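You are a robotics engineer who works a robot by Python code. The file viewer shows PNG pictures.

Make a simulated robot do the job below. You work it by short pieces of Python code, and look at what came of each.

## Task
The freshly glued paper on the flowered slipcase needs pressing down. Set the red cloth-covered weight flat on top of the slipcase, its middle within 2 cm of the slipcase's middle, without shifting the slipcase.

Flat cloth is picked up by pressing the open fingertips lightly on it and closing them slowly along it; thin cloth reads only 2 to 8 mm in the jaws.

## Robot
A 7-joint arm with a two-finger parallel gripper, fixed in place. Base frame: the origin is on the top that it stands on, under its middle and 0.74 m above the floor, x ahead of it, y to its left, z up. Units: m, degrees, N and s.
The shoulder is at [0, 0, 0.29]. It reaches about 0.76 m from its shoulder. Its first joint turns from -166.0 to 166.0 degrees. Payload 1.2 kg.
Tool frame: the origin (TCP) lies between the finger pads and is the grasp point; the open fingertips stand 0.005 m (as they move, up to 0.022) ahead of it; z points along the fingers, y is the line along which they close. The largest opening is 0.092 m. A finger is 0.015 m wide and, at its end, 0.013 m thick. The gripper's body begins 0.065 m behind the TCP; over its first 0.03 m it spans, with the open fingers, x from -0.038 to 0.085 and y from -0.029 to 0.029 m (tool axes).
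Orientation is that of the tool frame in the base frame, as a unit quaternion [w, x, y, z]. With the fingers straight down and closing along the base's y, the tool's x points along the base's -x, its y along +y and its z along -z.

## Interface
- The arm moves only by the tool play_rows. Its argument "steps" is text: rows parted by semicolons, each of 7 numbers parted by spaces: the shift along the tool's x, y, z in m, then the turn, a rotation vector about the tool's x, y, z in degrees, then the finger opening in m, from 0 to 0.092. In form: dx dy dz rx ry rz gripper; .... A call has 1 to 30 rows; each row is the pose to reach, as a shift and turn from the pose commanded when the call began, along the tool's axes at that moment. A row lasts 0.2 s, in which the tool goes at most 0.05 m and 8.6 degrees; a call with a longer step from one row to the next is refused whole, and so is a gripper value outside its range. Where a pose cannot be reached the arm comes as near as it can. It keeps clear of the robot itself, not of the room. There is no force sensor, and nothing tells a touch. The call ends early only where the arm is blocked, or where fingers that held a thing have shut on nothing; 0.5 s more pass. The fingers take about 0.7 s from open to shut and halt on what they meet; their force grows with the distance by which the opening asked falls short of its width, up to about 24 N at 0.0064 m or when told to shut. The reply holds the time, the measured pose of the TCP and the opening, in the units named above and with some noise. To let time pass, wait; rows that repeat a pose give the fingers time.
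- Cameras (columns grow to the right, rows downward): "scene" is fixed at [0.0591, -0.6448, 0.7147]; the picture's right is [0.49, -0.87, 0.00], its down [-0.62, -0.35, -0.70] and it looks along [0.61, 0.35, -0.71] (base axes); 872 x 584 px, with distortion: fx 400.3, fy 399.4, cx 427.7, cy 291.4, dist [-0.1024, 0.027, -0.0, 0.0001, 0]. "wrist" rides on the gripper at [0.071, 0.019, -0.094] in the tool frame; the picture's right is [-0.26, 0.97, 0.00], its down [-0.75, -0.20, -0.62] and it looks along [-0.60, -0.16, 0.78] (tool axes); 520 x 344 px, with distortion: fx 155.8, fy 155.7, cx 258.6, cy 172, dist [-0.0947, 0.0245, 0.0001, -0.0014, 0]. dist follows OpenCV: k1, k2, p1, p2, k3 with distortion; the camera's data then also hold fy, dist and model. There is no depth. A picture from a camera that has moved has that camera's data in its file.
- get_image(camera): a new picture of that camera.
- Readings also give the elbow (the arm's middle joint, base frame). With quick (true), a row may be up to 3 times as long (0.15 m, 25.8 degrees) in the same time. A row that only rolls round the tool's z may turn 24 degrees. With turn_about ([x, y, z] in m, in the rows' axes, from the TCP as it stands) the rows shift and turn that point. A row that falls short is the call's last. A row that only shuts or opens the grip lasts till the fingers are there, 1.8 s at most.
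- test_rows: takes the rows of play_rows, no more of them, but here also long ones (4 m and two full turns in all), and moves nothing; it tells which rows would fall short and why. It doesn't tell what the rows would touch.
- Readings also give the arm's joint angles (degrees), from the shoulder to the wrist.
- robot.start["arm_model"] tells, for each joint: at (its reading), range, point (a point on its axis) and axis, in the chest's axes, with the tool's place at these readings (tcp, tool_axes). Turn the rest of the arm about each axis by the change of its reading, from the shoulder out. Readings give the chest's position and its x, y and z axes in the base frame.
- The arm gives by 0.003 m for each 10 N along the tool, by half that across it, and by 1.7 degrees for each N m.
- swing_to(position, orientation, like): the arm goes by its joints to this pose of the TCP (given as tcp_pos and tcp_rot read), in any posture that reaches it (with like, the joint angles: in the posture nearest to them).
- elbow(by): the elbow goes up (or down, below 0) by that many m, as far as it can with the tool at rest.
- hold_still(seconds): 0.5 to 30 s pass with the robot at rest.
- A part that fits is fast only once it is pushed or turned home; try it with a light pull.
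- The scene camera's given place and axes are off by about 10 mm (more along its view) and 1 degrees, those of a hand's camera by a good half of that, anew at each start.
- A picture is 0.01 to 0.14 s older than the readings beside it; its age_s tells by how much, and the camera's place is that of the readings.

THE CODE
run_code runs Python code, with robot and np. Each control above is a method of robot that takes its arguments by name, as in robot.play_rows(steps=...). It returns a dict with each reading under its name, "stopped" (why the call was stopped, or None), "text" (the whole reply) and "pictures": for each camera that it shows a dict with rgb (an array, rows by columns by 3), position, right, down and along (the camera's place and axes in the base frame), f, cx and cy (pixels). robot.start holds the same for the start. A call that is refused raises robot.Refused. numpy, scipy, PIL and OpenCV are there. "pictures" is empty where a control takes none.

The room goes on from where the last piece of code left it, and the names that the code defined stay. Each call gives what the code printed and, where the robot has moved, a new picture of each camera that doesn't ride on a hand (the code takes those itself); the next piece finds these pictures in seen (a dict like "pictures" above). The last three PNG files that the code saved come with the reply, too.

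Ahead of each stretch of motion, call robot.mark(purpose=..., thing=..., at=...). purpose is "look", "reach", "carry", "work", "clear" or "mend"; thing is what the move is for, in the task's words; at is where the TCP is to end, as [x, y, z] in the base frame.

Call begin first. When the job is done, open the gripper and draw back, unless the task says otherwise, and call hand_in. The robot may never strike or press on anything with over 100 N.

Request:
begin()

```text
The code runs in /workdir/runs/start0.
t: 0.0
tcp_pos: [0.3926, -0.0556, 0.2974]
tcp_rot: [0.0, 0.0, 1.0, -0.001]
opening: 0.0921
joint angles: [2.0, 21.1, -10.1, 87.5, -11.4, 71.4, -0.6]
elbow: [0.1329, -0.0095, 0.5504]
chest position: [0.0001, -0.0002, 0.2904]
chest axes: [[1.0, 0.0, 0.0], [0.0, 1.0, 0.0], [0.0, 0.0, 1.0]]
at 0 s; pictures: scene
```

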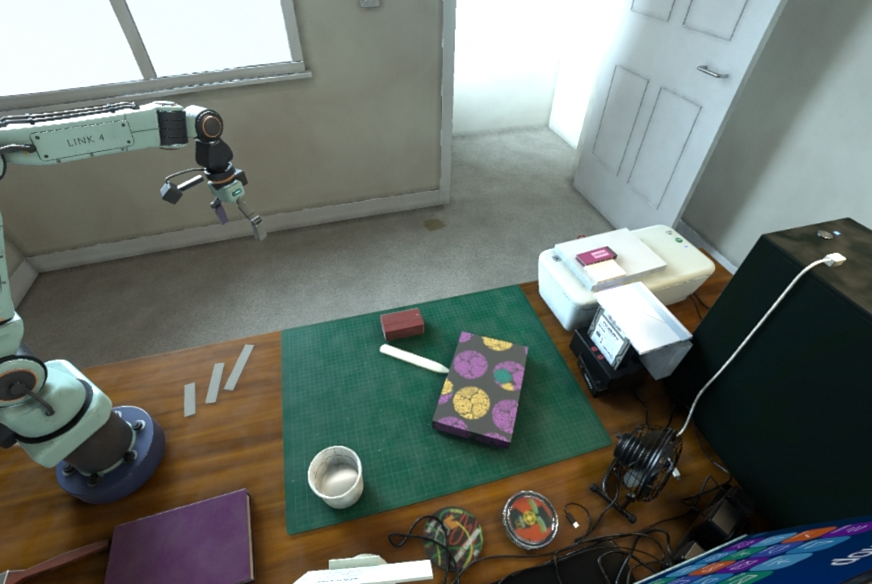

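```python
import cv2
from PIL import Image
print(robot.start.keys())
print(robot.start['arm_model'])
s=robot.get_image(camera='scene'); w=robot.get_image(camera='wrist')
S=s['pictures']['scene']; W=w['pictures']['wrist']
for P in (S,W):
    print({k:v for k,v in P.items() if k!='rgb'})
Image.fromarray(S['rgb'][280:470,350:560]).resize((1260,1140),Image.BICUBIC).save('s.png')
Image.fromarray(W['rgb']).resize((1560,1032),Image.BICUBIC).save('w.png')
```

```text
dict_keys(['stopped', 'text', 't', 'tcp_pos', 'tcp_rot', 'opening', 'joint angles', 'elbow', 'chest position', 'chest axes', 'pictures', 'arm_model'])
{'at': [1.96, 21.09, -10.14, 87.49, -11.44, 71.38, -0.58], 'range': [[-164.0, 164.0], [-84.0, 118.0], [-147.0, 147.0], [2.0, 147.0], [-84.0, 84.0], [-115.0, 115.0], [-172.0, 172.0]], 'point': [[0.0, 0.0, -0.1], [0.0, 0.0, 0.0], [0.0313, -0.0011, 0.0812], [0.1316, -0.0098, 0.26], [0.3414, -0.0547, 0.2208], [0.3926, -0.0553, 0.2036], [0.3926, -0.0553, 0.1336]], 'axis': [[0.0, 0.0, -1.0], [0.0342, 0.9994, 0.0], [0.3596, -0.0123, 0.933], [0.1978, 0.9782, -0.0633], [-0.3193, 0.0032, -0.9477], [0.0101, 0.9999, 0.0], [0.0, 0.0, -1.0]], 'slides': [False, False, False, False, False, False, False], 'tcp': [0.3926, -0.0553, 0.0076], 'tool_axes': [[-1.0, 0.0, 0.0], [0.0, 1.0, 0.0], [0.0, 0.0, -1.0]]}
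{'position': array([ 0.0591, -0.6448,  0.7147]), 'right': array([ 0.4938, -0.8696,  0.    ]), 'down': array([-0.621 , -0.3526, -0.7001]), 'along': array([ 0.6088,  0.3457, -0.7141]), 'f': 400.3, 'cx': 427.7, 'cy': 291.4, 'fy': 399.4, 'dist': array([-1.024e-01,  2.700e-02, -0.000e+00,  1.000e-04,  0.000e+00]), 'model': 'radial', 'age_s': 0.075}
{'position': array([ 0.3214, -0.0368,  0.3916]), 'right': array([0.2614, 0.9653, 0.    ]), 'down': array([ 0.7532, -0.204 ,  0.6253]), 'along': array([ 0.6036, -0.1635, -0.7804]), 'f': 155.8, 'cx': 258.6, 'cy': 172.0, 'fy': 155.7, 'dist': array([-0.0947,  0.0245,  0.0001, -0.0014,  0.    ]), 'model': 'radial', 'age_s': 0.023}
at 0 s; pictures: s.png, w.png
```

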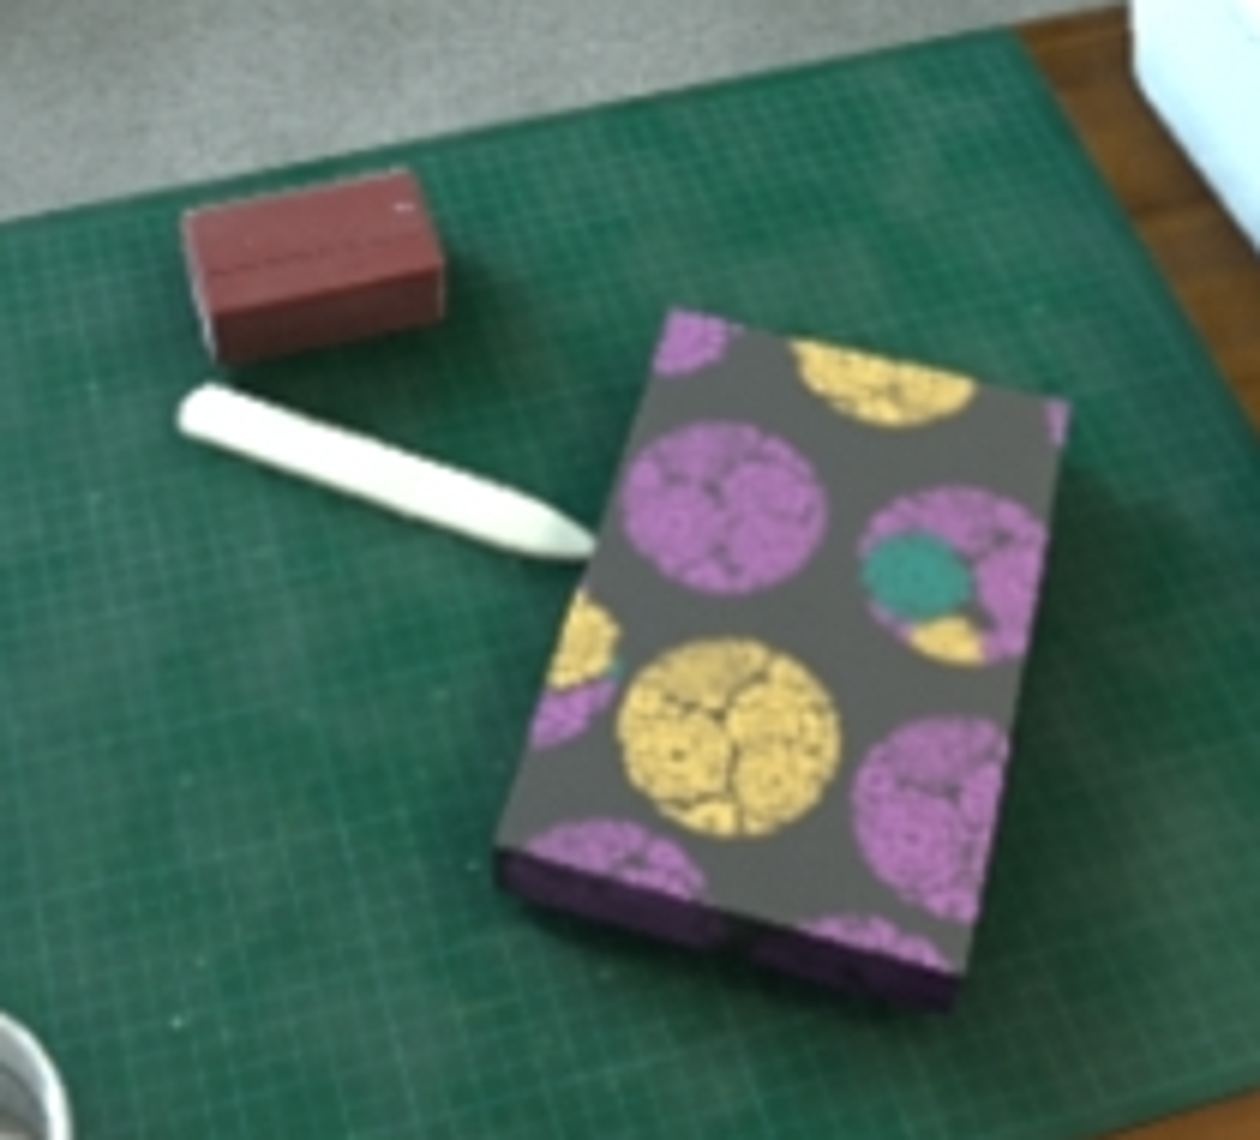

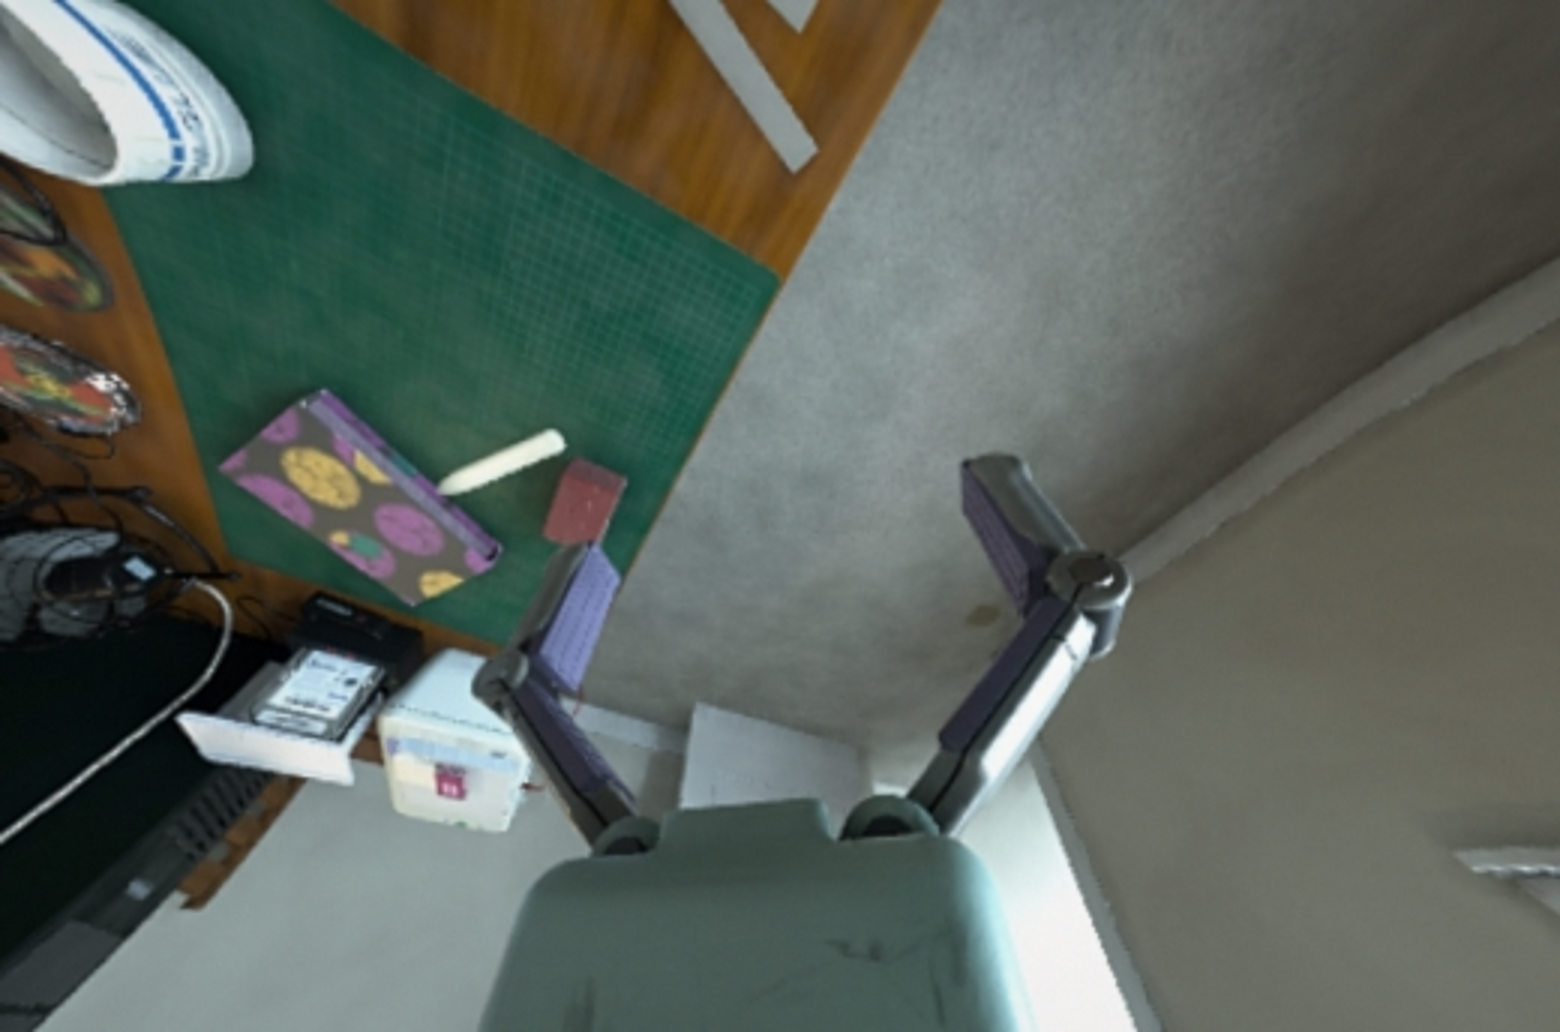

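```python
def grab(cam,n=8):
    Ps=[robot.get_image(camera=cam)['pictures'][cam] for _ in range(n)]
    P=dict(Ps[0]); P['rgb']=np.mean([p['rgb'].astype(float) for p in Ps],0).round().astype(np.uint8)
    for k in ('position','right','down','along'): P[k]=np.mean([p[k] for p in Ps],0)
    return P
def KR(P):
    K=np.array([[P['f'],0,P['cx']],[0,P['fy'],P['cy']],[0,0,1.]])
    R=np.array([P['right'],P['down'],P['along']])
    return K,R
def ray(P,uv):
    K,R=KR(P)
    n=cv2.undistortPointsIter(np.array(uv,float).reshape(-1,1,2),K,np.array(P['dist']),None,None,(3,100,1e-9)).reshape(-1,2)
    d=np.c_[n,np.ones(len(n))]@R
    return d/np.linalg.norm(d,axis=1)[:,None]
def onz(P,uv,z):
    d=ray(P,uv); p=P['position']
    return p+d*((z-p[2])/d[:,2])[:,None]
def proj(P,X):
    K,R=KR(P); X=(np.array(X,float).reshape(-1,3)-P['position'])@R.T
    return cv2.projectPoints(X,np.zeros(3),np.zeros(3),K,np.array(P['dist']))[0].reshape(-1,2)
def crop(P,x0,y0,x1,y1,k,name,g=1.0):
    a=(255*(P['rgb'][y0:y1,x0:x1]/255.)**g).astype(np.uint8)
    Image.fromarray(a).resize(((x1-x0)*k,(y1-y0)*k),Image.BICUBIC).save(name)
def un(pts,x0,y0,k): return (np.array(pts,float)+.5)/k-.5+[x0,y0]
S0=grab('scene');W0=grab('wrist')
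np.set_printoptions(precision=4,suppress=True)
wt=un([(184,212),(410,171),(444,259),(212,313)],350,280,6)
wb=un([(217,365),(443,319)],350,280,6)
st=un([(672,308),(1072,402),(965,977),(497,846)],350,280,6)
sb=un([(953,1012),(496,884)],350,280,6)
print(onz(S0,wb,0.002)); print(onz(S0,sb,0.002))
for z in (.03,.04): print(z,onz(S0,wt,z),onz(S0,st,z))
crop(S0,370,298,435,350,18,'s.png',.8); crop(W0,60,120,230,215,9,'w.png',.8)
```

```text
[[ 0.487  -0.2942  0.002 ]
 [ 0.5476 -0.3563  0.002 ]]
[[ 0.3899 -0.6264  0.002 ]
 [ 0.3587 -0.4845  0.002 ]]
0.03 [[ 0.5246 -0.2567  0.03  ]
 [ 0.5848 -0.3204  0.03  ]
 [ 0.5532 -0.3537  0.03  ]
 [ 0.4891 -0.2932  0.03  ]] [[ 0.5739 -0.4377  0.03  ]
 [ 0.6052 -0.5804  0.03  ]
 [ 0.3886 -0.6262  0.03  ]
 [ 0.358  -0.485   0.03  ]]
0.04 [[ 0.5178 -0.2624  0.04  ]
 [ 0.5772 -0.3251  0.04  ]
 [ 0.5459 -0.358   0.04  ]
 [ 0.4829 -0.2983  0.04  ]] [[ 0.5664 -0.4407  0.04  ]
 [ 0.5972 -0.5814  0.04  ]
 [ 0.3838 -0.6265  0.04  ]
 [ 0.3536 -0.4873  0.04  ]]
at 0 s; pictures: s.png, w.png
```

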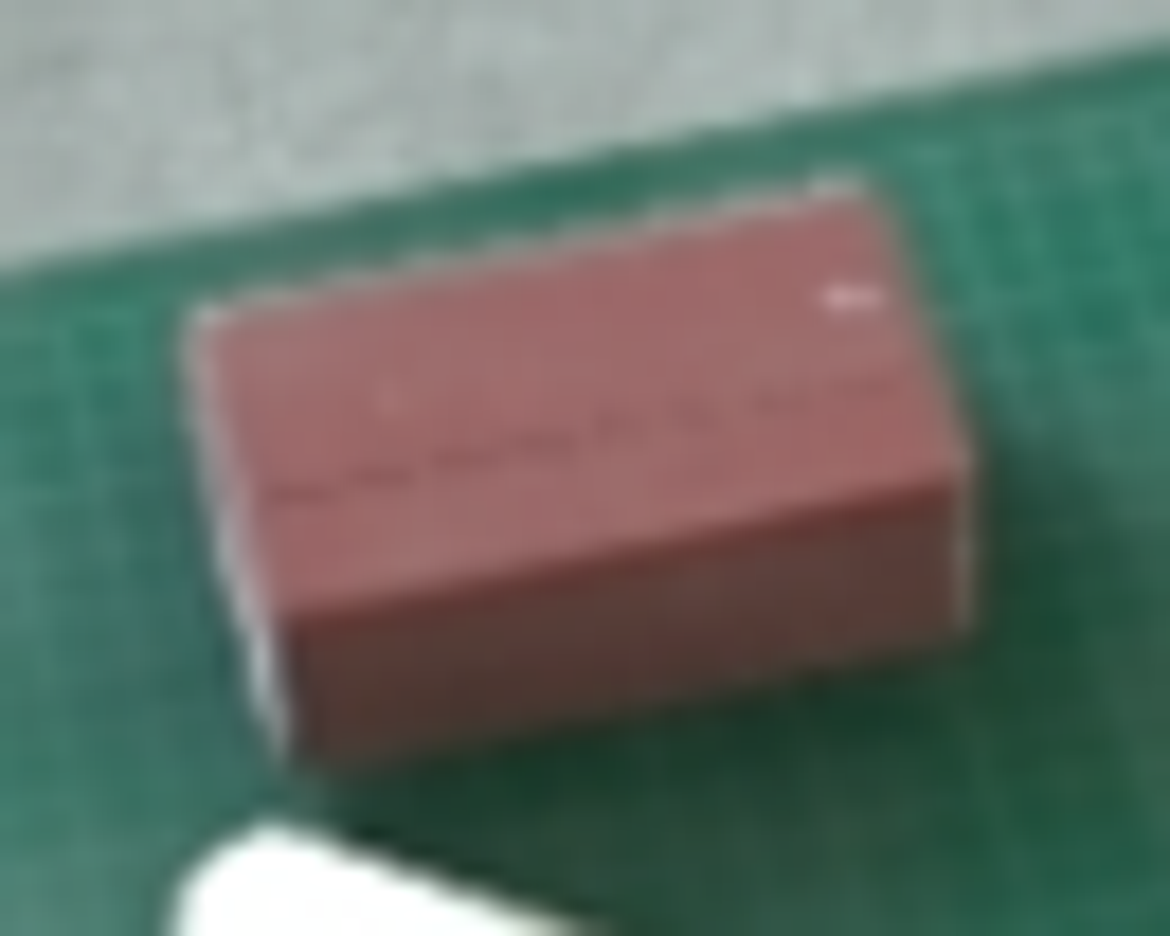

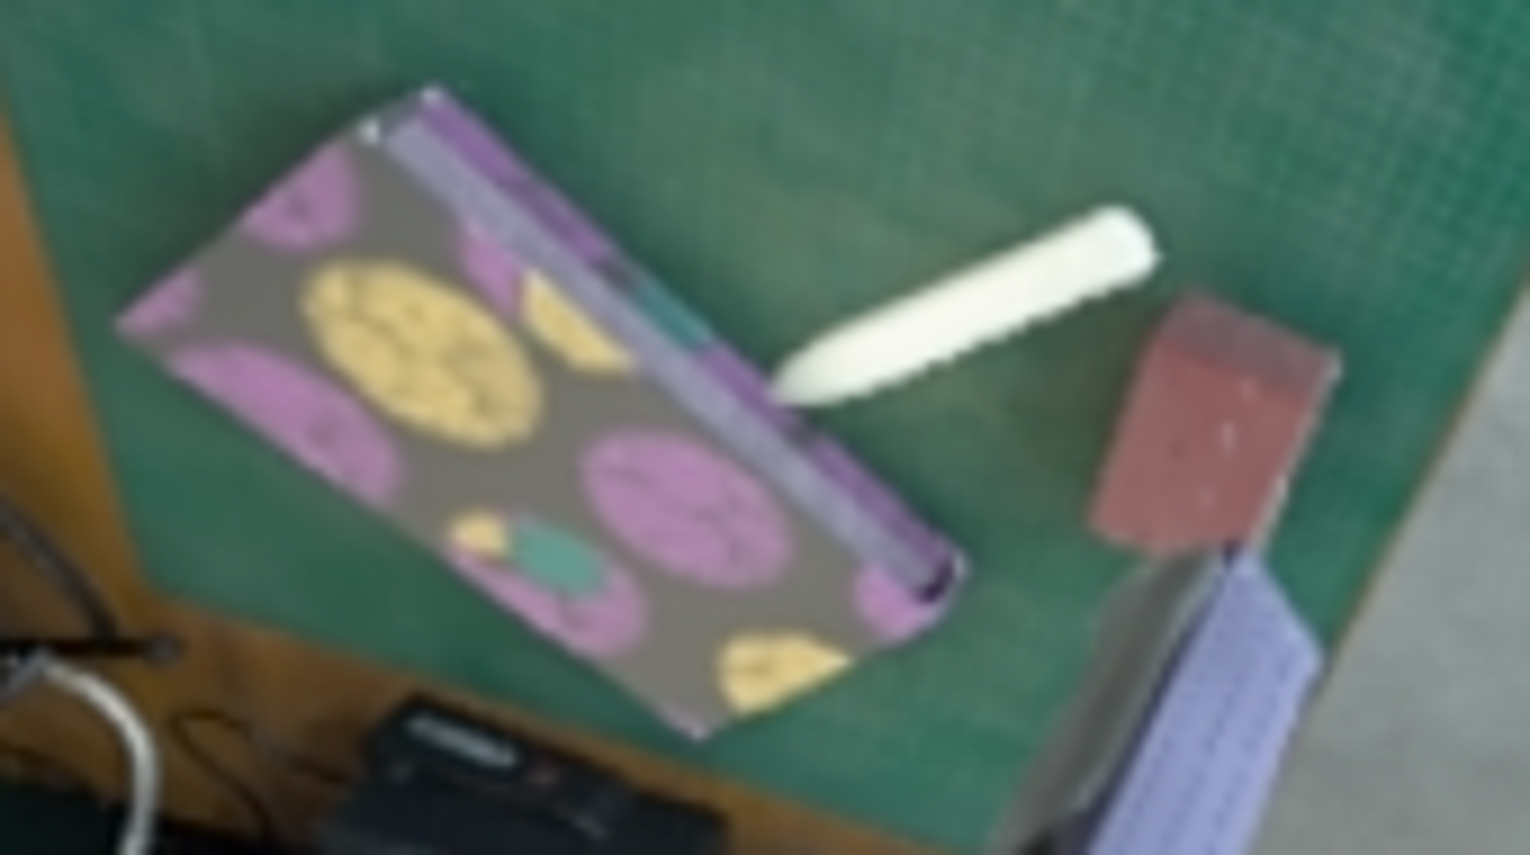

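```python
from scipy.spatial.transform import Rotation as Rot, Slerp
st_w=un([(940,612),(697,740),(115,323),(368,125)],60,120,9)
sb_w=un([(965,560),(432,88)],60,120,9)
wt_w=un([(1320,398),(1090,528),(1156,335)],60,120,9)
wb_w=un([(1338,353),(1192,290)],60,120,9)
print(onz(W0,st_w,.03)); print(onz(W0,sb_w,.002)); print(onz(W0,wt_w,.035)); print(onz(W0,wb_w,.002))
def tri(Ps,uvs):
    A=np.zeros((3,3));b=np.zeros(3);L=[]
    for P,uv in zip(Ps,uvs):
        d=ray(P,uv)[0];M=np.eye(3)-np.outer(d,d);A+=M;b+=M@P['position'];L.append((M,P['position']))
    x=np.linalg.solve(A,b); return x,[round(float(np.linalg.norm(M@(x-p))),4) for M,p in L]
for a,b in zip(st,st_w): print(tri([S0,W0],[a,b]))
for a,b in zip(wt[[0,2,3]],wt_w): print(tri([S0,W0],[a,b]))
def q2R(q): return Rot.from_quat([q[1],q[2],q[3],q[0]])
R0=Rot.from_matrix(np.diag([-1.,1,-1]))
def Ryaw(a): return Rot.from_euler('z',a,degrees=True)*R0
cur_p=np.array([.3926,-.0555,.2976]); cur_R=R0
def rows(L,p0=None,Rr=None):
    p0=cur_p if p0 is None else p0; Rr=cur_R if Rr is None else Rr
    out=[]
    for p,R,g in L:
        d=Rr.inv().apply(np.array(p)-p0); r=(Rr.inv()*R).as_rotvec(degrees=True)
        out.append(' '.join('%.5f'%v for v in (*d,*r,g)))
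    return '; '.join(out)
print(robot.test_rows(steps=rows([([.535,-.31,.12],Ryaw(-45),.092),([.535,-.31,.02],Ryaw(-45),.092),([.535,-.31,.09],Ryaw(-45),.092),([.48,-.53,.09],Ryaw(-45),.092),([.48,-.53,.05],Ryaw(-45),.092)]))['text'])
```

```text
[[ 0.5828 -0.4357  0.03  ]
 [ 0.6202 -0.5892  0.03  ]
 [ 0.3952 -0.6304  0.03  ]
 [ 0.3648 -0.4827  0.03  ]]
[[ 0.5813 -0.4384  0.002 ]
 [ 0.3645 -0.4858  0.002 ]]
[[ 0.5294 -0.2472  0.035 ]
 [ 0.558  -0.351   0.035 ]
 [ 0.494  -0.2859  0.035 ]]
[[ 0.5333 -0.2521  0.002 ]
 [ 0.4976 -0.2879  0.002 ]]
(array([ 0.5803, -0.4363,  0.0273]), [0.0035, 0.0035])
(array([ 0.6108, -0.5802,  0.0323]), [0.0058, 0.0058])
(array([ 0.3919, -0.6267,  0.0306]), [0.0033, 0.0033])
(array([ 0.3624, -0.4846,  0.027 ]), [0.0029, 0.0029])
(array([ 0.5323, -0.2526,  0.024 ]), [0.003, 0.003])
(array([ 0.557 , -0.3532,  0.0304]), [0.0034, 0.0034])
(array([ 0.495 , -0.2907,  0.0261]), [0.003, 0.003])
would fall short: row 1, 2, 3, 4, 5 (row 1: the arm is stretched; short by 0.083 m and 10.0 degrees; no clear posture reaches the last pose from here)
at 0 s; pictures: scene
```

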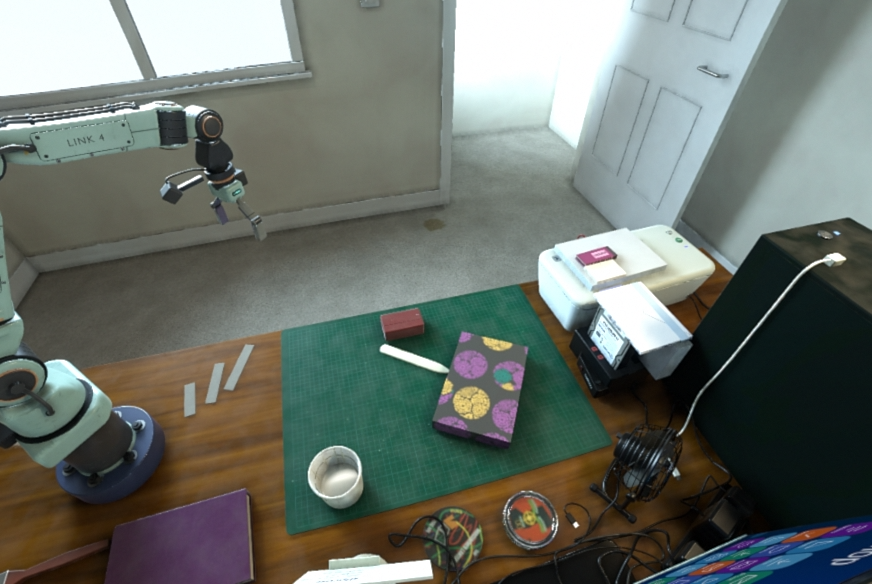

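```python
from scipy.optimize import least_squares
AM=robot.start['arm_model']; q0=np.array(AM['at']); rng=np.array(AM['range']); chest=np.array([0,0,.29])
def fk(q,all=False):
    R=np.eye(3);t=np.zeros(3);pts=[]
    for i in range(7):
        a=np.array(AM['axis'][i]);a/=np.linalg.norm(a);p=np.array(AM['point'][i])
        pts.append(R@p+t+chest)
        Ri=Rot.from_rotvec(a*np.radians(q[i]-q0[i])).as_matrix()
        t=t+R@(p-Ri@p);R=R@Ri
    P=R@np.array(AM['tcp'])+t+chest; RR=Rot.from_matrix(R@np.array(AM['tool_axes']).T)
    return (P,RR,np.array(pts)) if all else (P,RR)
def Rt(yaw,tilt):
    a=np.radians(yaw);t=np.radians(tilt);h=np.array([np.cos(a),np.sin(a),0]);up=np.array([0,0,1.])
    z=h*np.sin(t)-up*np.cos(t);x=h*np.cos(t)+up*np.sin(t)
    return Rot.from_matrix(np.c_[x,np.cross(z,x),z])
def ik(p,R,qi,j3=None):
    def f(q):
        P,RR=fk(q); e=[*(P-p)*1000,*(RR*R.inv()).as_rotvec(degrees=True)*2]
        e+= [0 if j3 is None else (q[2]-j3)*.3]
        return np.r_[e,(q-qi)*1e-3]
    r=least_squares(f,np.clip(qi,rng[:,0]+.1,rng[:,1]-.1),bounds=(rng[:,0],rng[:,1]))
    return r.x,np.linalg.norm(r.fun[:6])
np.set_printoptions(precision=3,suppress=True,linewidth=150)
for tilt in (50,55):
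  for nm,p,yaw in (('pick',[.532,-.296,.022],-45),('place',[.47,-.515,.05],-47.6)):
    for sg in (-1,1):
      for j3 in (-40,-20,0,20,40):
        q,e=ik(np.array(p),Rt(yaw,tilt),np.array([35,70,j3,60,0,10,sg*165.]),j3)
        if e<1: print(tilt,nm,sg,j3,q.round(1),round(e,2),fk(q,True)[2][3])
pk=np.array([.532,-.296,.022])
for tilt in (45,50,55,60):
  for r in (.69,.70,.71):
    R=Rt(-45,tilt); mid=Slerp([0,1],Rot.concatenate([R0,R]))(.5)
    pl=np.array([r*np.cos(np.radians(47.6)),-r*np.sin(np.radians(47.6)),.05]);R2=Rt(-47.6,tilt)
    L=[([.45,-.17,.2],mid,.092),(pk-R.apply([0,0,.08])+[0,0,.03],R,.092),(pk,R,.092),(pk+[0,0,.06],R,.092),(pl+[0,0,.03],R2,.092),(pl,R2,.092)]
    print(tilt,r,robot.test_rows(steps=rows(L))['text'])
```

```text
50 pick -1 -40 [   1.8   79.9  -40.    72.4   -4.    -8.4 -130.2] 0.0 [ 0.289 -0.029  0.318]
50 pick -1 -20 [  11.4   74.5  -20.    72.3    7.4   -8.8 -146.1] 0.0 [ 0.279 -0.067  0.34 ]
50 pick -1 0 [  22.    72.7   -0.    71.7   17.8  -11.5 -161.1] 0.0 [ 0.265 -0.107  0.348]
50 pick -1 20 [  29.9   73.6   15.    71.    25.   -14.9 -172. ] 0.37 [ 0.252 -0.136  0.344]
50 pick 1 40 [ 42.2  79.3  40.   69.6  34.9 -23.3 168.6] 0.0 [ 0.227 -0.18   0.321]
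50 place -1 -40 [  42.6   92.9  -40.    20.8  -20.    10.9 -139.9] 0.0 [ 0.199 -0.209  0.252]
50 place -1 -20 [  44.4   90.   -20.    25.3  -10.6   13.5 -160. ] 0.0 [ 0.2   -0.21   0.262]
50 place -1 0 [  46.3   89.2   -7.8   26.3   -4.2   14.4 -172. ] 0.36 [ 0.198 -0.213  0.265]
50 place 1 0 [ 48.9  89.2   7.8  26.3   4.2  14.4 172. ] 0.36 [ 0.194 -0.216  0.265]
50 place 1 20 [ 50.8  90.   20.   25.3  10.6  13.5 160. ] 0.0 [ 0.191 -0.218  0.262]
50 place 1 40 [ 52.6  93.   40.   20.7  20.   11.  139.8] 0.0 [ 0.19  -0.217  0.252]
55 pick -1 -40 [   0.    81.6  -40.    74.5    1.4  -13.8 -127.1] 0.0 [ 0.29  -0.019  0.31 ]
55 pick -1 -20 [  10.1   75.8  -20.    74.2   11.6  -15.2 -143.5] 0.0 [ 0.282 -0.061  0.334]
55 pick -1 0 [  21.2   73.7   -0.    73.6   20.4  -18.7 -159. ] 0.0 [ 0.267 -0.104  0.343]
55 pick -1 20 [  30.7   74.8   17.1   72.9   27.   -23.1 -172. ] 0.22 [ 0.252 -0.139  0.338]
55 pick 1 40 [ 42.7  80.4  40.   71.9  33.8 -31.1 169. ] 0.0 [ 0.226 -0.182  0.316]
55 place -1 -40 [  38.1   90.   -40.    33.9  -15.4   -0.8 -141.8] 0.0 [ 0.216 -0.194  0.267]
55 place -1 -20 [  42.5   87.2  -20.    35.2   -8.1    2.2 -161. ] 0.0 [ 0.208 -0.204  0.276]
55 place -1 0 [  45.5   86.4   -8.2   35.5   -3.3    3.  -172. ] 0.4 [ 0.201 -0.211  0.279]
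55 place 1 0 [ 49.8  86.4   8.2  35.5   3.3   3.1 172. ] 0.4 [ 0.191 -0.22   0.279]
55 place 1 20 [ 52.7  87.2  20.   35.1   8.1   2.2 160.9] 0.0 [ 0.184 -0.225  0.276]
55 place 1 40 [ 57.1  90.   40.   33.8  15.4  -0.8 141.8] 0.0 [ 0.174 -0.233  0.267]
45 0.69 every row is in reach
45 0.7 would fall short: row 5, 6 (row 5: the arm is stretched; short by 0.007 m and 0.0 degrees; no clear posture reaches the last pose from here)
45 0.71 would fall short: row 5, 6 (row 5: the arm is stretched; short by 0.029 m and 0.0 degrees; no clear posture reaches the last pose from here)
50 0.69 every row is in reach
50 0.7 every row is in reach
50 0.71 would fall short: row 5, 6 (row 5: the arm is stretched; short by 0.009 m and 0.0 degrees; no clear posture reaches the last pose from here)
55 0.69 every row is in reach
55 0.7 every row is in reach
55 0.71 every row is in reach
60 0.69 every row is in reach
60 0.7 every row is in reach
60 0.71 every row is in reach
at 0 s; pictures: scene
```

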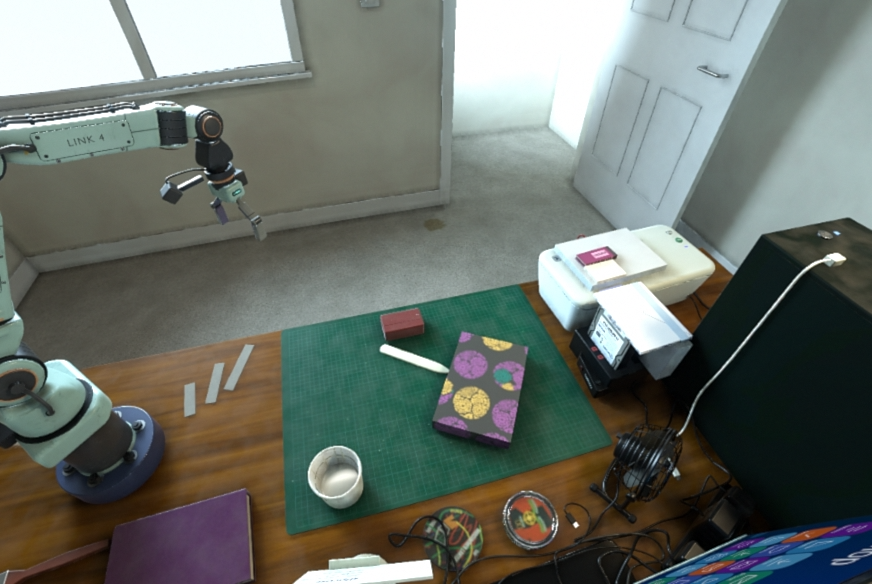

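```python
def prof(n,a=.25):
    t=np.linspace(0,1,2001); v=np.minimum(1,np.minimum(t,1-t)/a); v=np.sin(v*np.pi/2)
    s=np.cumsum(v); s=(s-s[0])/(s[-1]-s[0]); return np.interp(np.arange(1,n+1)/n,t,s)
def bez(C,s):
    C=np.array(C,float)
    u=np.linspace(0,1,401); P=np.repeat(C[None],len(u),0)
    while P.shape[1]>1: P=P[:,:-1]*(1-u)[:,None,None]+P[:,1:]*u[:,None,None]
    P=P[:,0]; l=np.r_[0,np.cumsum(np.linalg.norm(np.diff(P,axis=0),axis=1))]; l/=l[-1]
    return np.c_[[np.interp(s,l,P[:,i]) for i in range(3)]].T
def play(L):
    global cur_p,cur_R
    r=robot.play_rows(steps=rows(L)); print(r['text'])
    cur_p=np.array(L[-1][0],float);cur_R=L[-1][1]
    print('stopped',r['stopped'],'err',np.array(r['tcp_pos'])-cur_p,(q2R(r['tcp_rot'])*cur_R.inv()).as_rotvec(degrees=True))
    return r
np.set_printoptions(precision=4,suppress=True,linewidth=150)
Rg=Rt(-45,60); h=np.array([.7071,-.7071,0])
g=np.array([.541,-.304,.022])-.009*h
pre=g-.05*h+[0,0,.07]
s=prof(24,.2); sl=Slerp([0,1],Rot.concatenate([R0,Rg]))
Pp=bez([cur_p,[.44,-.15,.26],pre-.04*h+[0,0,.07],pre],s)
L=[(p,sl(min(si,1)),.092) for p,si in zip(Pp,s)]
t=robot.test_rows(steps=rows(L))['text'];print(t)
if 'every row is in reach' in t:
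    robot.mark(purpose='reach',thing='red cloth-covered weight',at=pre.round(4).tolist())
    r=play(L)
    W1=grab('wrist');S1=grab('scene')
    crop(W1,0,0,520,344,3,'w.png',.9)
```

```text
every row is in reach
t: 5.3
tcp_pos: [0.4987, -0.2629, 0.0921]
tcp_rot: [0.191, 0.8, -0.33, 0.463]
opening: 0.0921
joint angles: [-20.0, 81.3, -62.3, 96.5, -7.5, -23.1, -111.7]
elbow: [0.2816, 0.0735, 0.319]
joints allow a turn about the tool's z of: [360.0, -90.0]
chest position: [0.0001, -0.0002, 0.2904]
chest axes: [[1.0, 0.0, 0.0], [0.0, 1.0, 0.0], [0.0, 0.0, 1.0]]
stopped None err [-0.0006 -0.0006  0.0001] [-0.086  -0.0847  0.167 ]
at 5 s; pictures: scene, w.png
```

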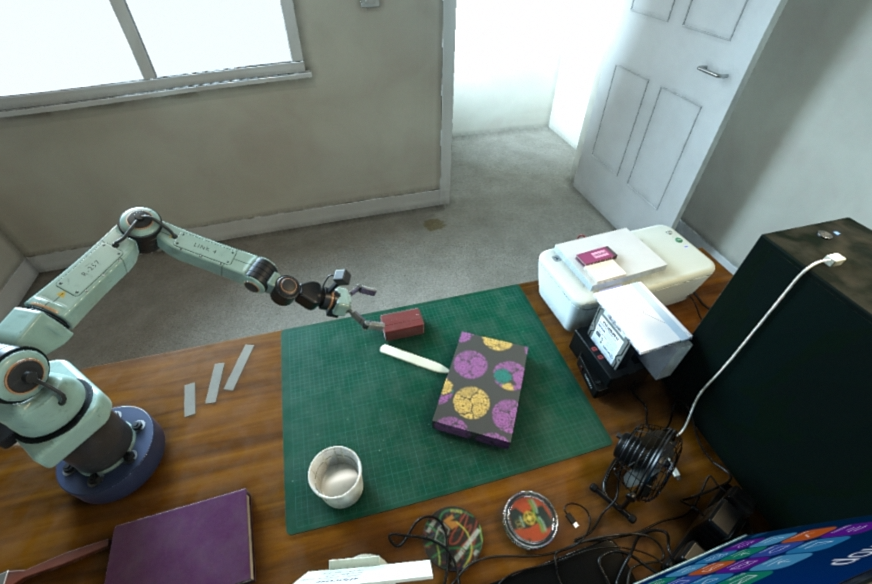

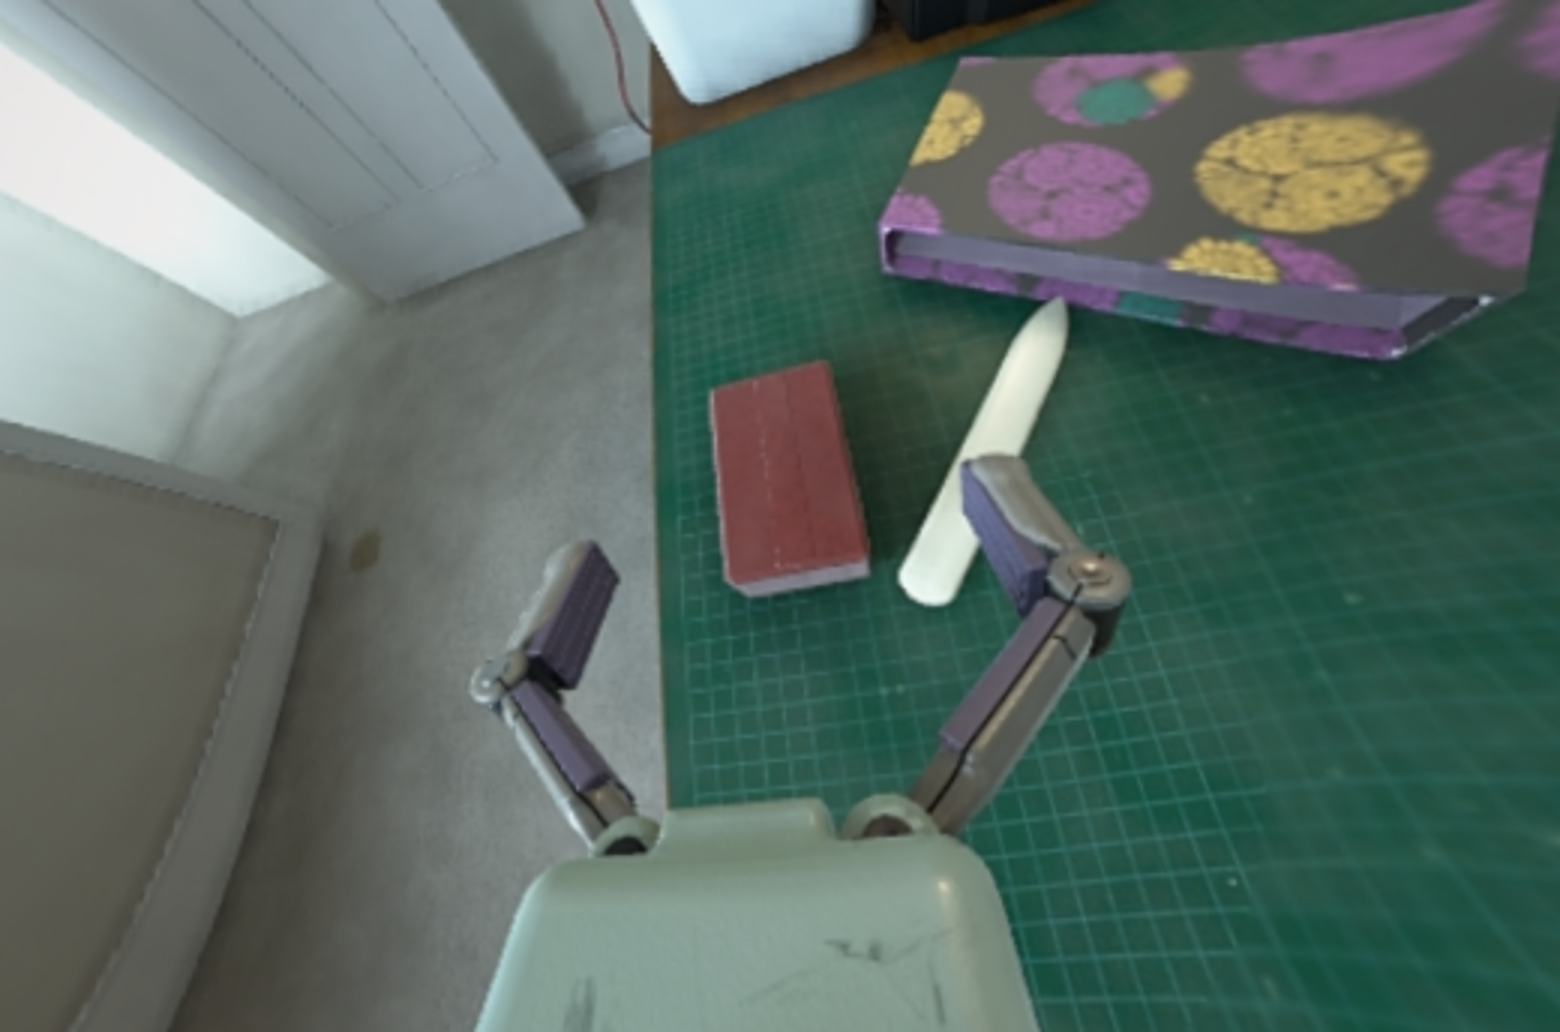

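```python
r1=r
crop(W1,170,105,380,240,7,'w.png',.8)
crop(W1,280,0,520,130,6,'w2.png',.8)
crop(S1,270,255,440,365,9,'s.png',.8)
```

```text
at 5 s; pictures: w.png, w2.png, s.png
```

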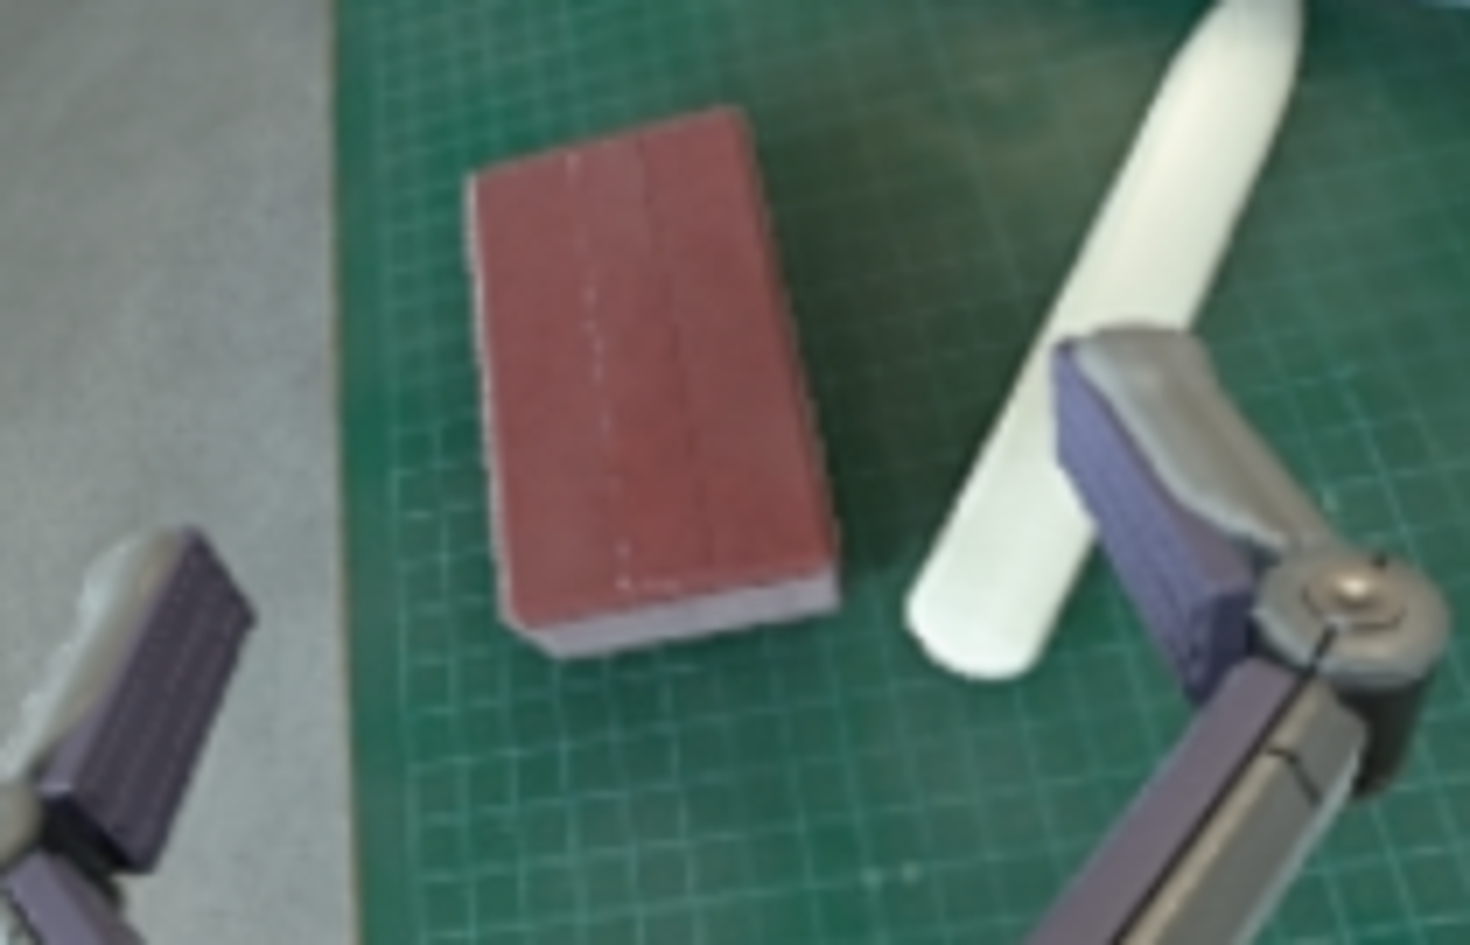

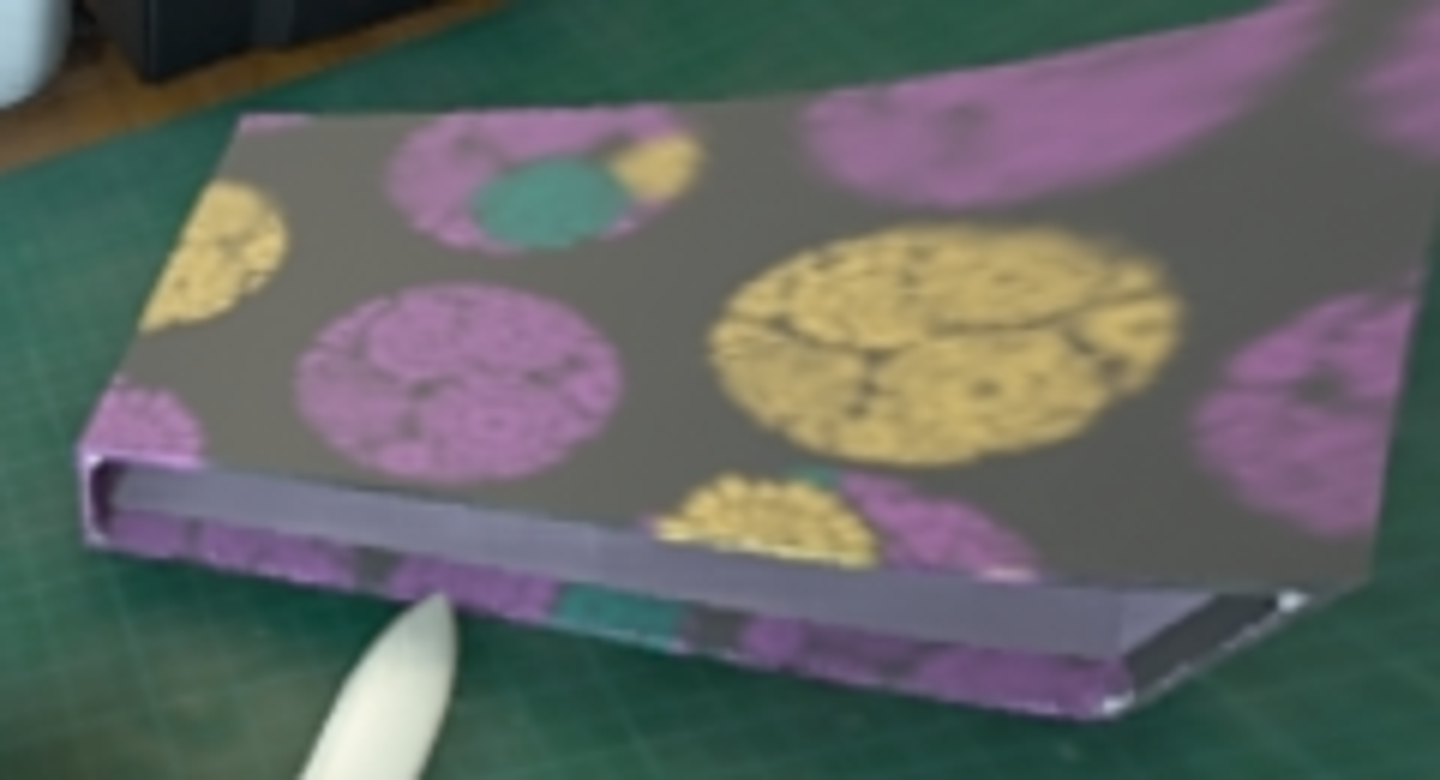

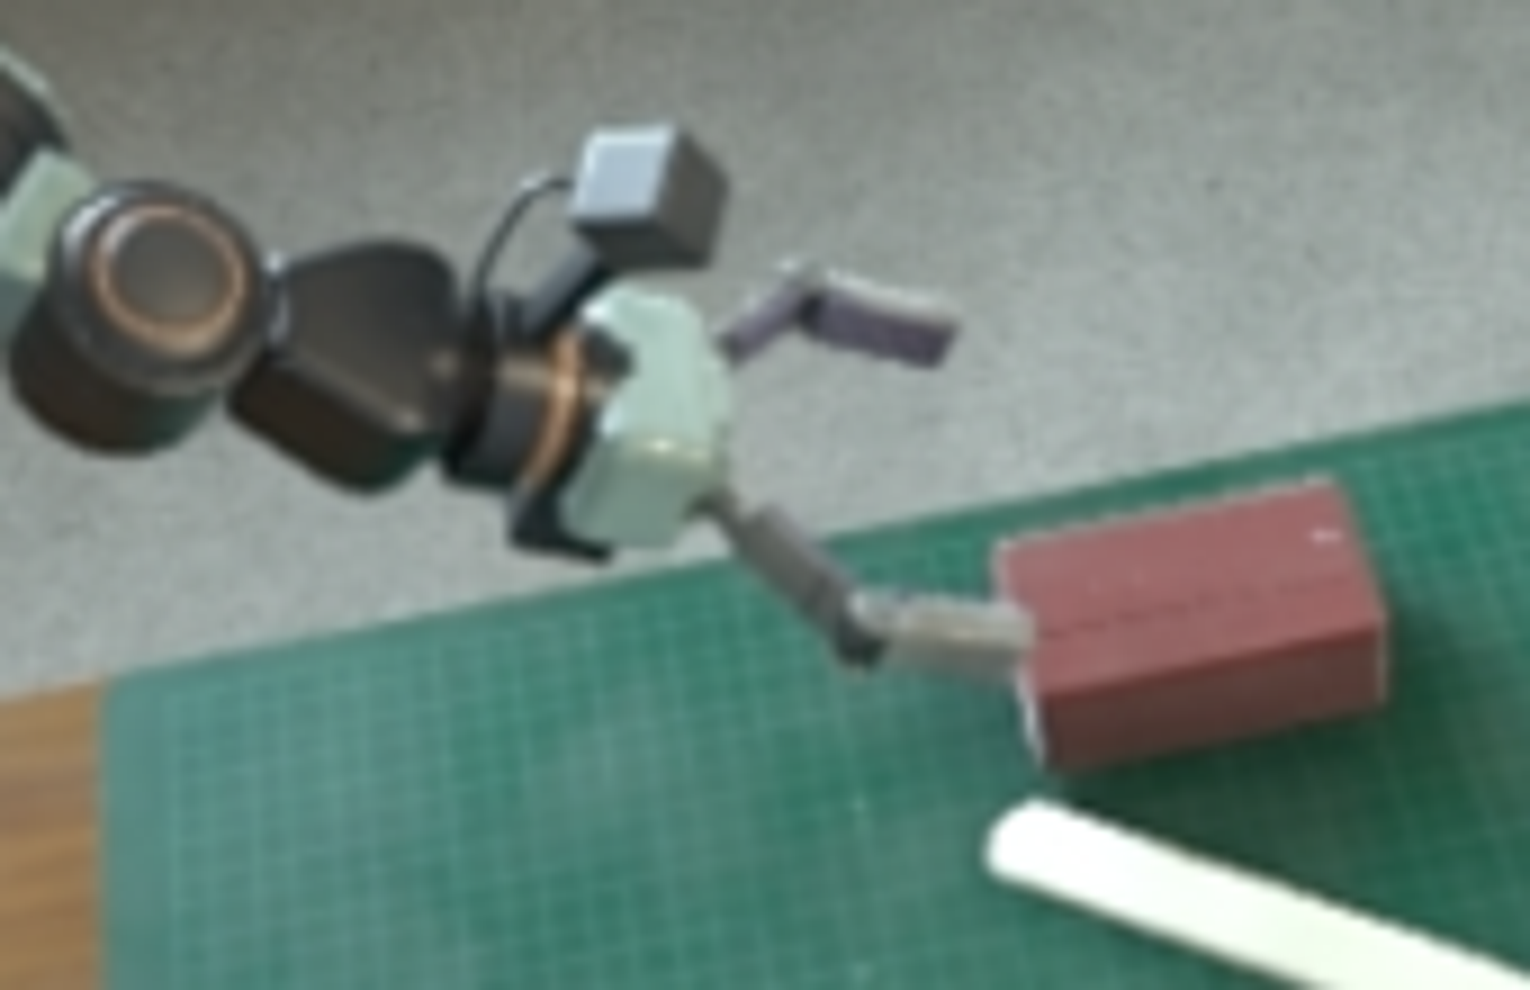

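```python
def adj(P,d):
    K,R=KR(P); U,_,Vt=np.linalg.svd(R); R=U@Vt
    Q=dict(P); Q['position']=P['position']+R.T@d[:3]
    R2=Rot.from_rotvec(d[3:]).as_matrix()@R; Q['right'],Q['down'],Q['along']=R2; return Q
def box(b,z0,idx):
    x,y,a,Lx,Wy,H=b; u=np.array([np.cos(a),np.sin(a),0]); v=np.array([-np.sin(a),np.cos(a),0])
    return np.array([np.array([x,y,z0+k*H])+i*u*Lx/2+j*v*Wy/2 for i,j,k in idx])
cams={'S':S0,'W0':W0,'W1':W1}
obsW=[('S',[(-1,1,1),(1,1,1),(1,-1,1),(-1,-1,1),(-1,-1,0),(1,-1,0)],un([(188,312),(872,182),(975,465),(275,620),(292,782),(972,635)],370,298,18),.5),
 ('W0',[(-1,1,1),(1,-1,1),(-1,-1,1),(-1,1,0),(-1,-1,0)],np.r_[wt_w,wb_w],.8),
 ('W1',[(1,1,1),(1,-1,1),(-1,-1,1),(-1,1,1),(-1,1,0),(-1,-1,0)],un([(464,174),(742,100),(838,563),(503,630),(555,662),(839,607)],170,105,7),.6)]
obsS=[('S',[(1,1,1),(1,-1,1),(-1,-1,1),(-1,1,1),(-1,-1,0),(-1,1,0)],np.r_[st,sb],.5),
 ('W0',[(1,1,1),(1,-1,1),(-1,-1,1),(-1,1,1),(1,1,0),(-1,1,0)],np.r_[st_w,sb_w],.8),
 ('W1',[(1,1,1),(1,-1,1),(1,1,0),(-1,1,0)],un([(76,447),(241,113),(85,545),(1115,718)],280,0,6),.7)]
# free points on the table / mat
free=[({'S':(281.5,330),'W0':un([(781,279)],0,0,3)[0]},'m'),
      ({'S':un([(1010,27)],350,280,6)[0],'W1':un([(653,150)],0,0,3)[0]},'m'),
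      ({'S':(612,443),'W0':un([(150,590)],60,120,9)[0]},'m'),
      ({'S':(245.7,344.2),'W0':un([(819,151)],0,0,3)[0]},'t'),
      ({'S':(254,345),'W0':un([(795,174)],0,0,3)[0]},'t')]
tipsT=np.array([[.0075,-.046,.005],[-.0075,-.046,.005],[.0075,.046,.005],[-.0075,.046,.005]])
tipsW=un([(193,525),(260,618),(1052,343),(1057,462)],170,105,7)
p1=np.array(r1['tcp_pos']);R1=q2R(r1['tcp_rot'])
tipsS=un([(962,322),(940,368)],270,255,9)
def res(x,show=False):
    ds,dw,bw,bs,zm,fp=x[:6],x[6:12],x[12:18],x[18:24],x[24],x[25:].reshape(-1,2)
    C={k:adj(P,ds if k=='S' else dw) for k,P in cams.items()}
    E=[ds[:3]/.01,ds[3:]/np.radians(1),dw[:3]/.005,dw[3:]/np.radians(.6),[(zm-.0025)/.001]]
    for b,ob in ((bw,obsW),(bs,obsS)):
        for c,idx,uv,sg in ob:
            e=proj(C[c],box(b,zm,idx))-uv; E.append(e.ravel()/sg)
            if show: print(c,e.ravel().round(1))
    for (o,k),p in zip(free,fp):
        for c,uv in o.items():
            e=proj(C[c],[*p,zm if k=='m' else .001])[0]-uv;E.append(e/1.)
            if show: print('free',c,e.round(1))
    e=proj(C['W1'],p1+R1.apply(tipsT))-tipsW;E.append(e.ravel()/1.5)
    e2=proj(C['S'],p1+R1.apply(tipsT[:2]))-tipsS;E.append(e2.ravel()/1.)
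    if show: print('tips',e.ravel().round(1),e2.ravel().round(1))
    return np.concatenate(E)
x0=np.r_[np.zeros(12),.541,-.304,np.radians(-45),.088,.048,.03,.486,-.532,np.radians(12),.22,.146,.03,.0025,np.concatenate([onz(S0,o['S'],0)[0,:2] for o,k in free])]
sol=least_squares(res,x0,x_scale=.01,loss='soft_l1');X=sol.x;res(X,True)
sd=np.sqrt(np.diag(np.linalg.inv(sol.jac.T@sol.jac)))
for n,a,b in (('ds',0,6),('dw',6,12),('weight',12,18),('case',18,24),('zm',24,25)): print(n,X[a:b],sd[a:b])
print(np.degrees(X[[14,20]]),np.hypot(*X[18:20]))
print('folder',onz(adj(W1,X[6:12]),un([(905,610),(1020,675),(1050,330),(1180,50)],170,105,7),.006))
```

```text
S [ 0.1 -0.1  0.  -0.5  0.1  0.7 -0.4  0.3 -0.1 -0.1  0.4 -0. ]
W0 [-0.3  0.9 -0.2 -0.  -0.7  0.1  0.5 -0.2 -0.8 -0.8]
W1 [ 0.   0.1 -0.9  0.5 -0.6  0.1 -0.1 -0.6  0.4 -0.1  0.6  0.3]
S [ 0.2  0.2 -0.1  0.1  0.3 -0.4 -0.2 -0.5 -0.   0.3 -0.   0.2]
W0 [-0.1  0.7  0.7 -0.7  0.2  0.5 -1.3  0.2  1.1  0.5  0.1 -0.3]
W1 [ 0.2  0.3  0.4  0.3 -0.4 -0.5  0.1  0.2]
free S [-0.  -0.1]
free W0 [-0.1 -0. ]
free S [-0.4 -0.7]
free W1 [ 0.4 -0.4]
free S [ 0.1 -0.3]
free W0 [-0.2 -0.5]
free S [-0.  -0.5]
free W0 [-0.3 -0.2]
free S [-0.  -0.6]
free W0 [-0.3 -0.2]
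tips [ 0.9  0.2  0.3 -0.1  0.3 -0.8  0.2 -1. ] [-0.1  1.1 -0.4  0.8]
ds [ 0.0011 -0.0054 -0.0007 -0.0026  0.0093 -0.0014] [0.0053 0.0069 0.005  0.0077 0.0058 0.0053]
dw [ 0.0028 -0.0061  0.0076  0.0002  0.0073  0.0011] [0.0007 0.0008 0.0012 0.0035 0.0017 0.0053]
weight [ 0.5398 -0.2958 -0.7879  0.089   0.0532  0.0308] [0.0008 0.0007 0.0085 0.001  0.0008 0.0011]
case [ 0.4852 -0.5233  0.2164  0.2209  0.146   0.029 ] [0.0015 0.0019 0.0063 0.0015 0.0012 0.001 ]
zm [0.0027] [0.0009]
[-45.146   12.3978] 0.7136044912229395
folder [[ 0.4801 -0.2882  0.006 ]
 [ 0.4585 -0.2894  0.006 ]
 [ 0.4864 -0.3475  0.006 ]
 [ 0.4954 -0.4161  0.006 ]]
at 5 s; pictures: none, as the robot has not moved
```

```python
wc=np.r_[X[12:14],.022]; g=wc-.006*h
s=prof(7,.35)
Pp=bez([cur_p,g+[0,0,.03]-.012*h,g],s)
L=[(p,Rg,.092) for p in Pp]+[(g,Rg,0.0)]
print(robot.test_rows(steps=rows(L))['text'])
robot.mark(purpose='reach',thing='red cloth-covered weight',at=g.round(4).tolist())
r2=play(L)
W2=grab('wrist');S2=grab('scene')
crop(W2,0,0,520,344,3,'w.png',.9);crop(S2,300,265,470,375,9,'s.png',.8)
```

```text
every row is in reach
t: 8.4
tcp_pos: [0.5351, -0.2923, 0.0239]
tcp_rot: [0.192, 0.801, -0.332, 0.461]
opening: 0.0547
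joint angles: [-9.8, 92.3, -58.0, 75.5, -1.9, -16.7, -106.7]
elbow: [0.2881, 0.0243, 0.2621]
joints allow a turn about the tool's z of: [360.0, -100.0]
chest position: [0.0001, -0.0002, 0.2904]
chest axes: [[1.0, 0.0, 0.0001], [0.0, 1.0, -0.0001], [-0.0001, 0.0001, 1.0]]
stopped None err [-0.0005 -0.0007  0.0019] [ 0.026   0.1457 -0.0751]
at 8 s; pictures: scene, w.png, s.png
```

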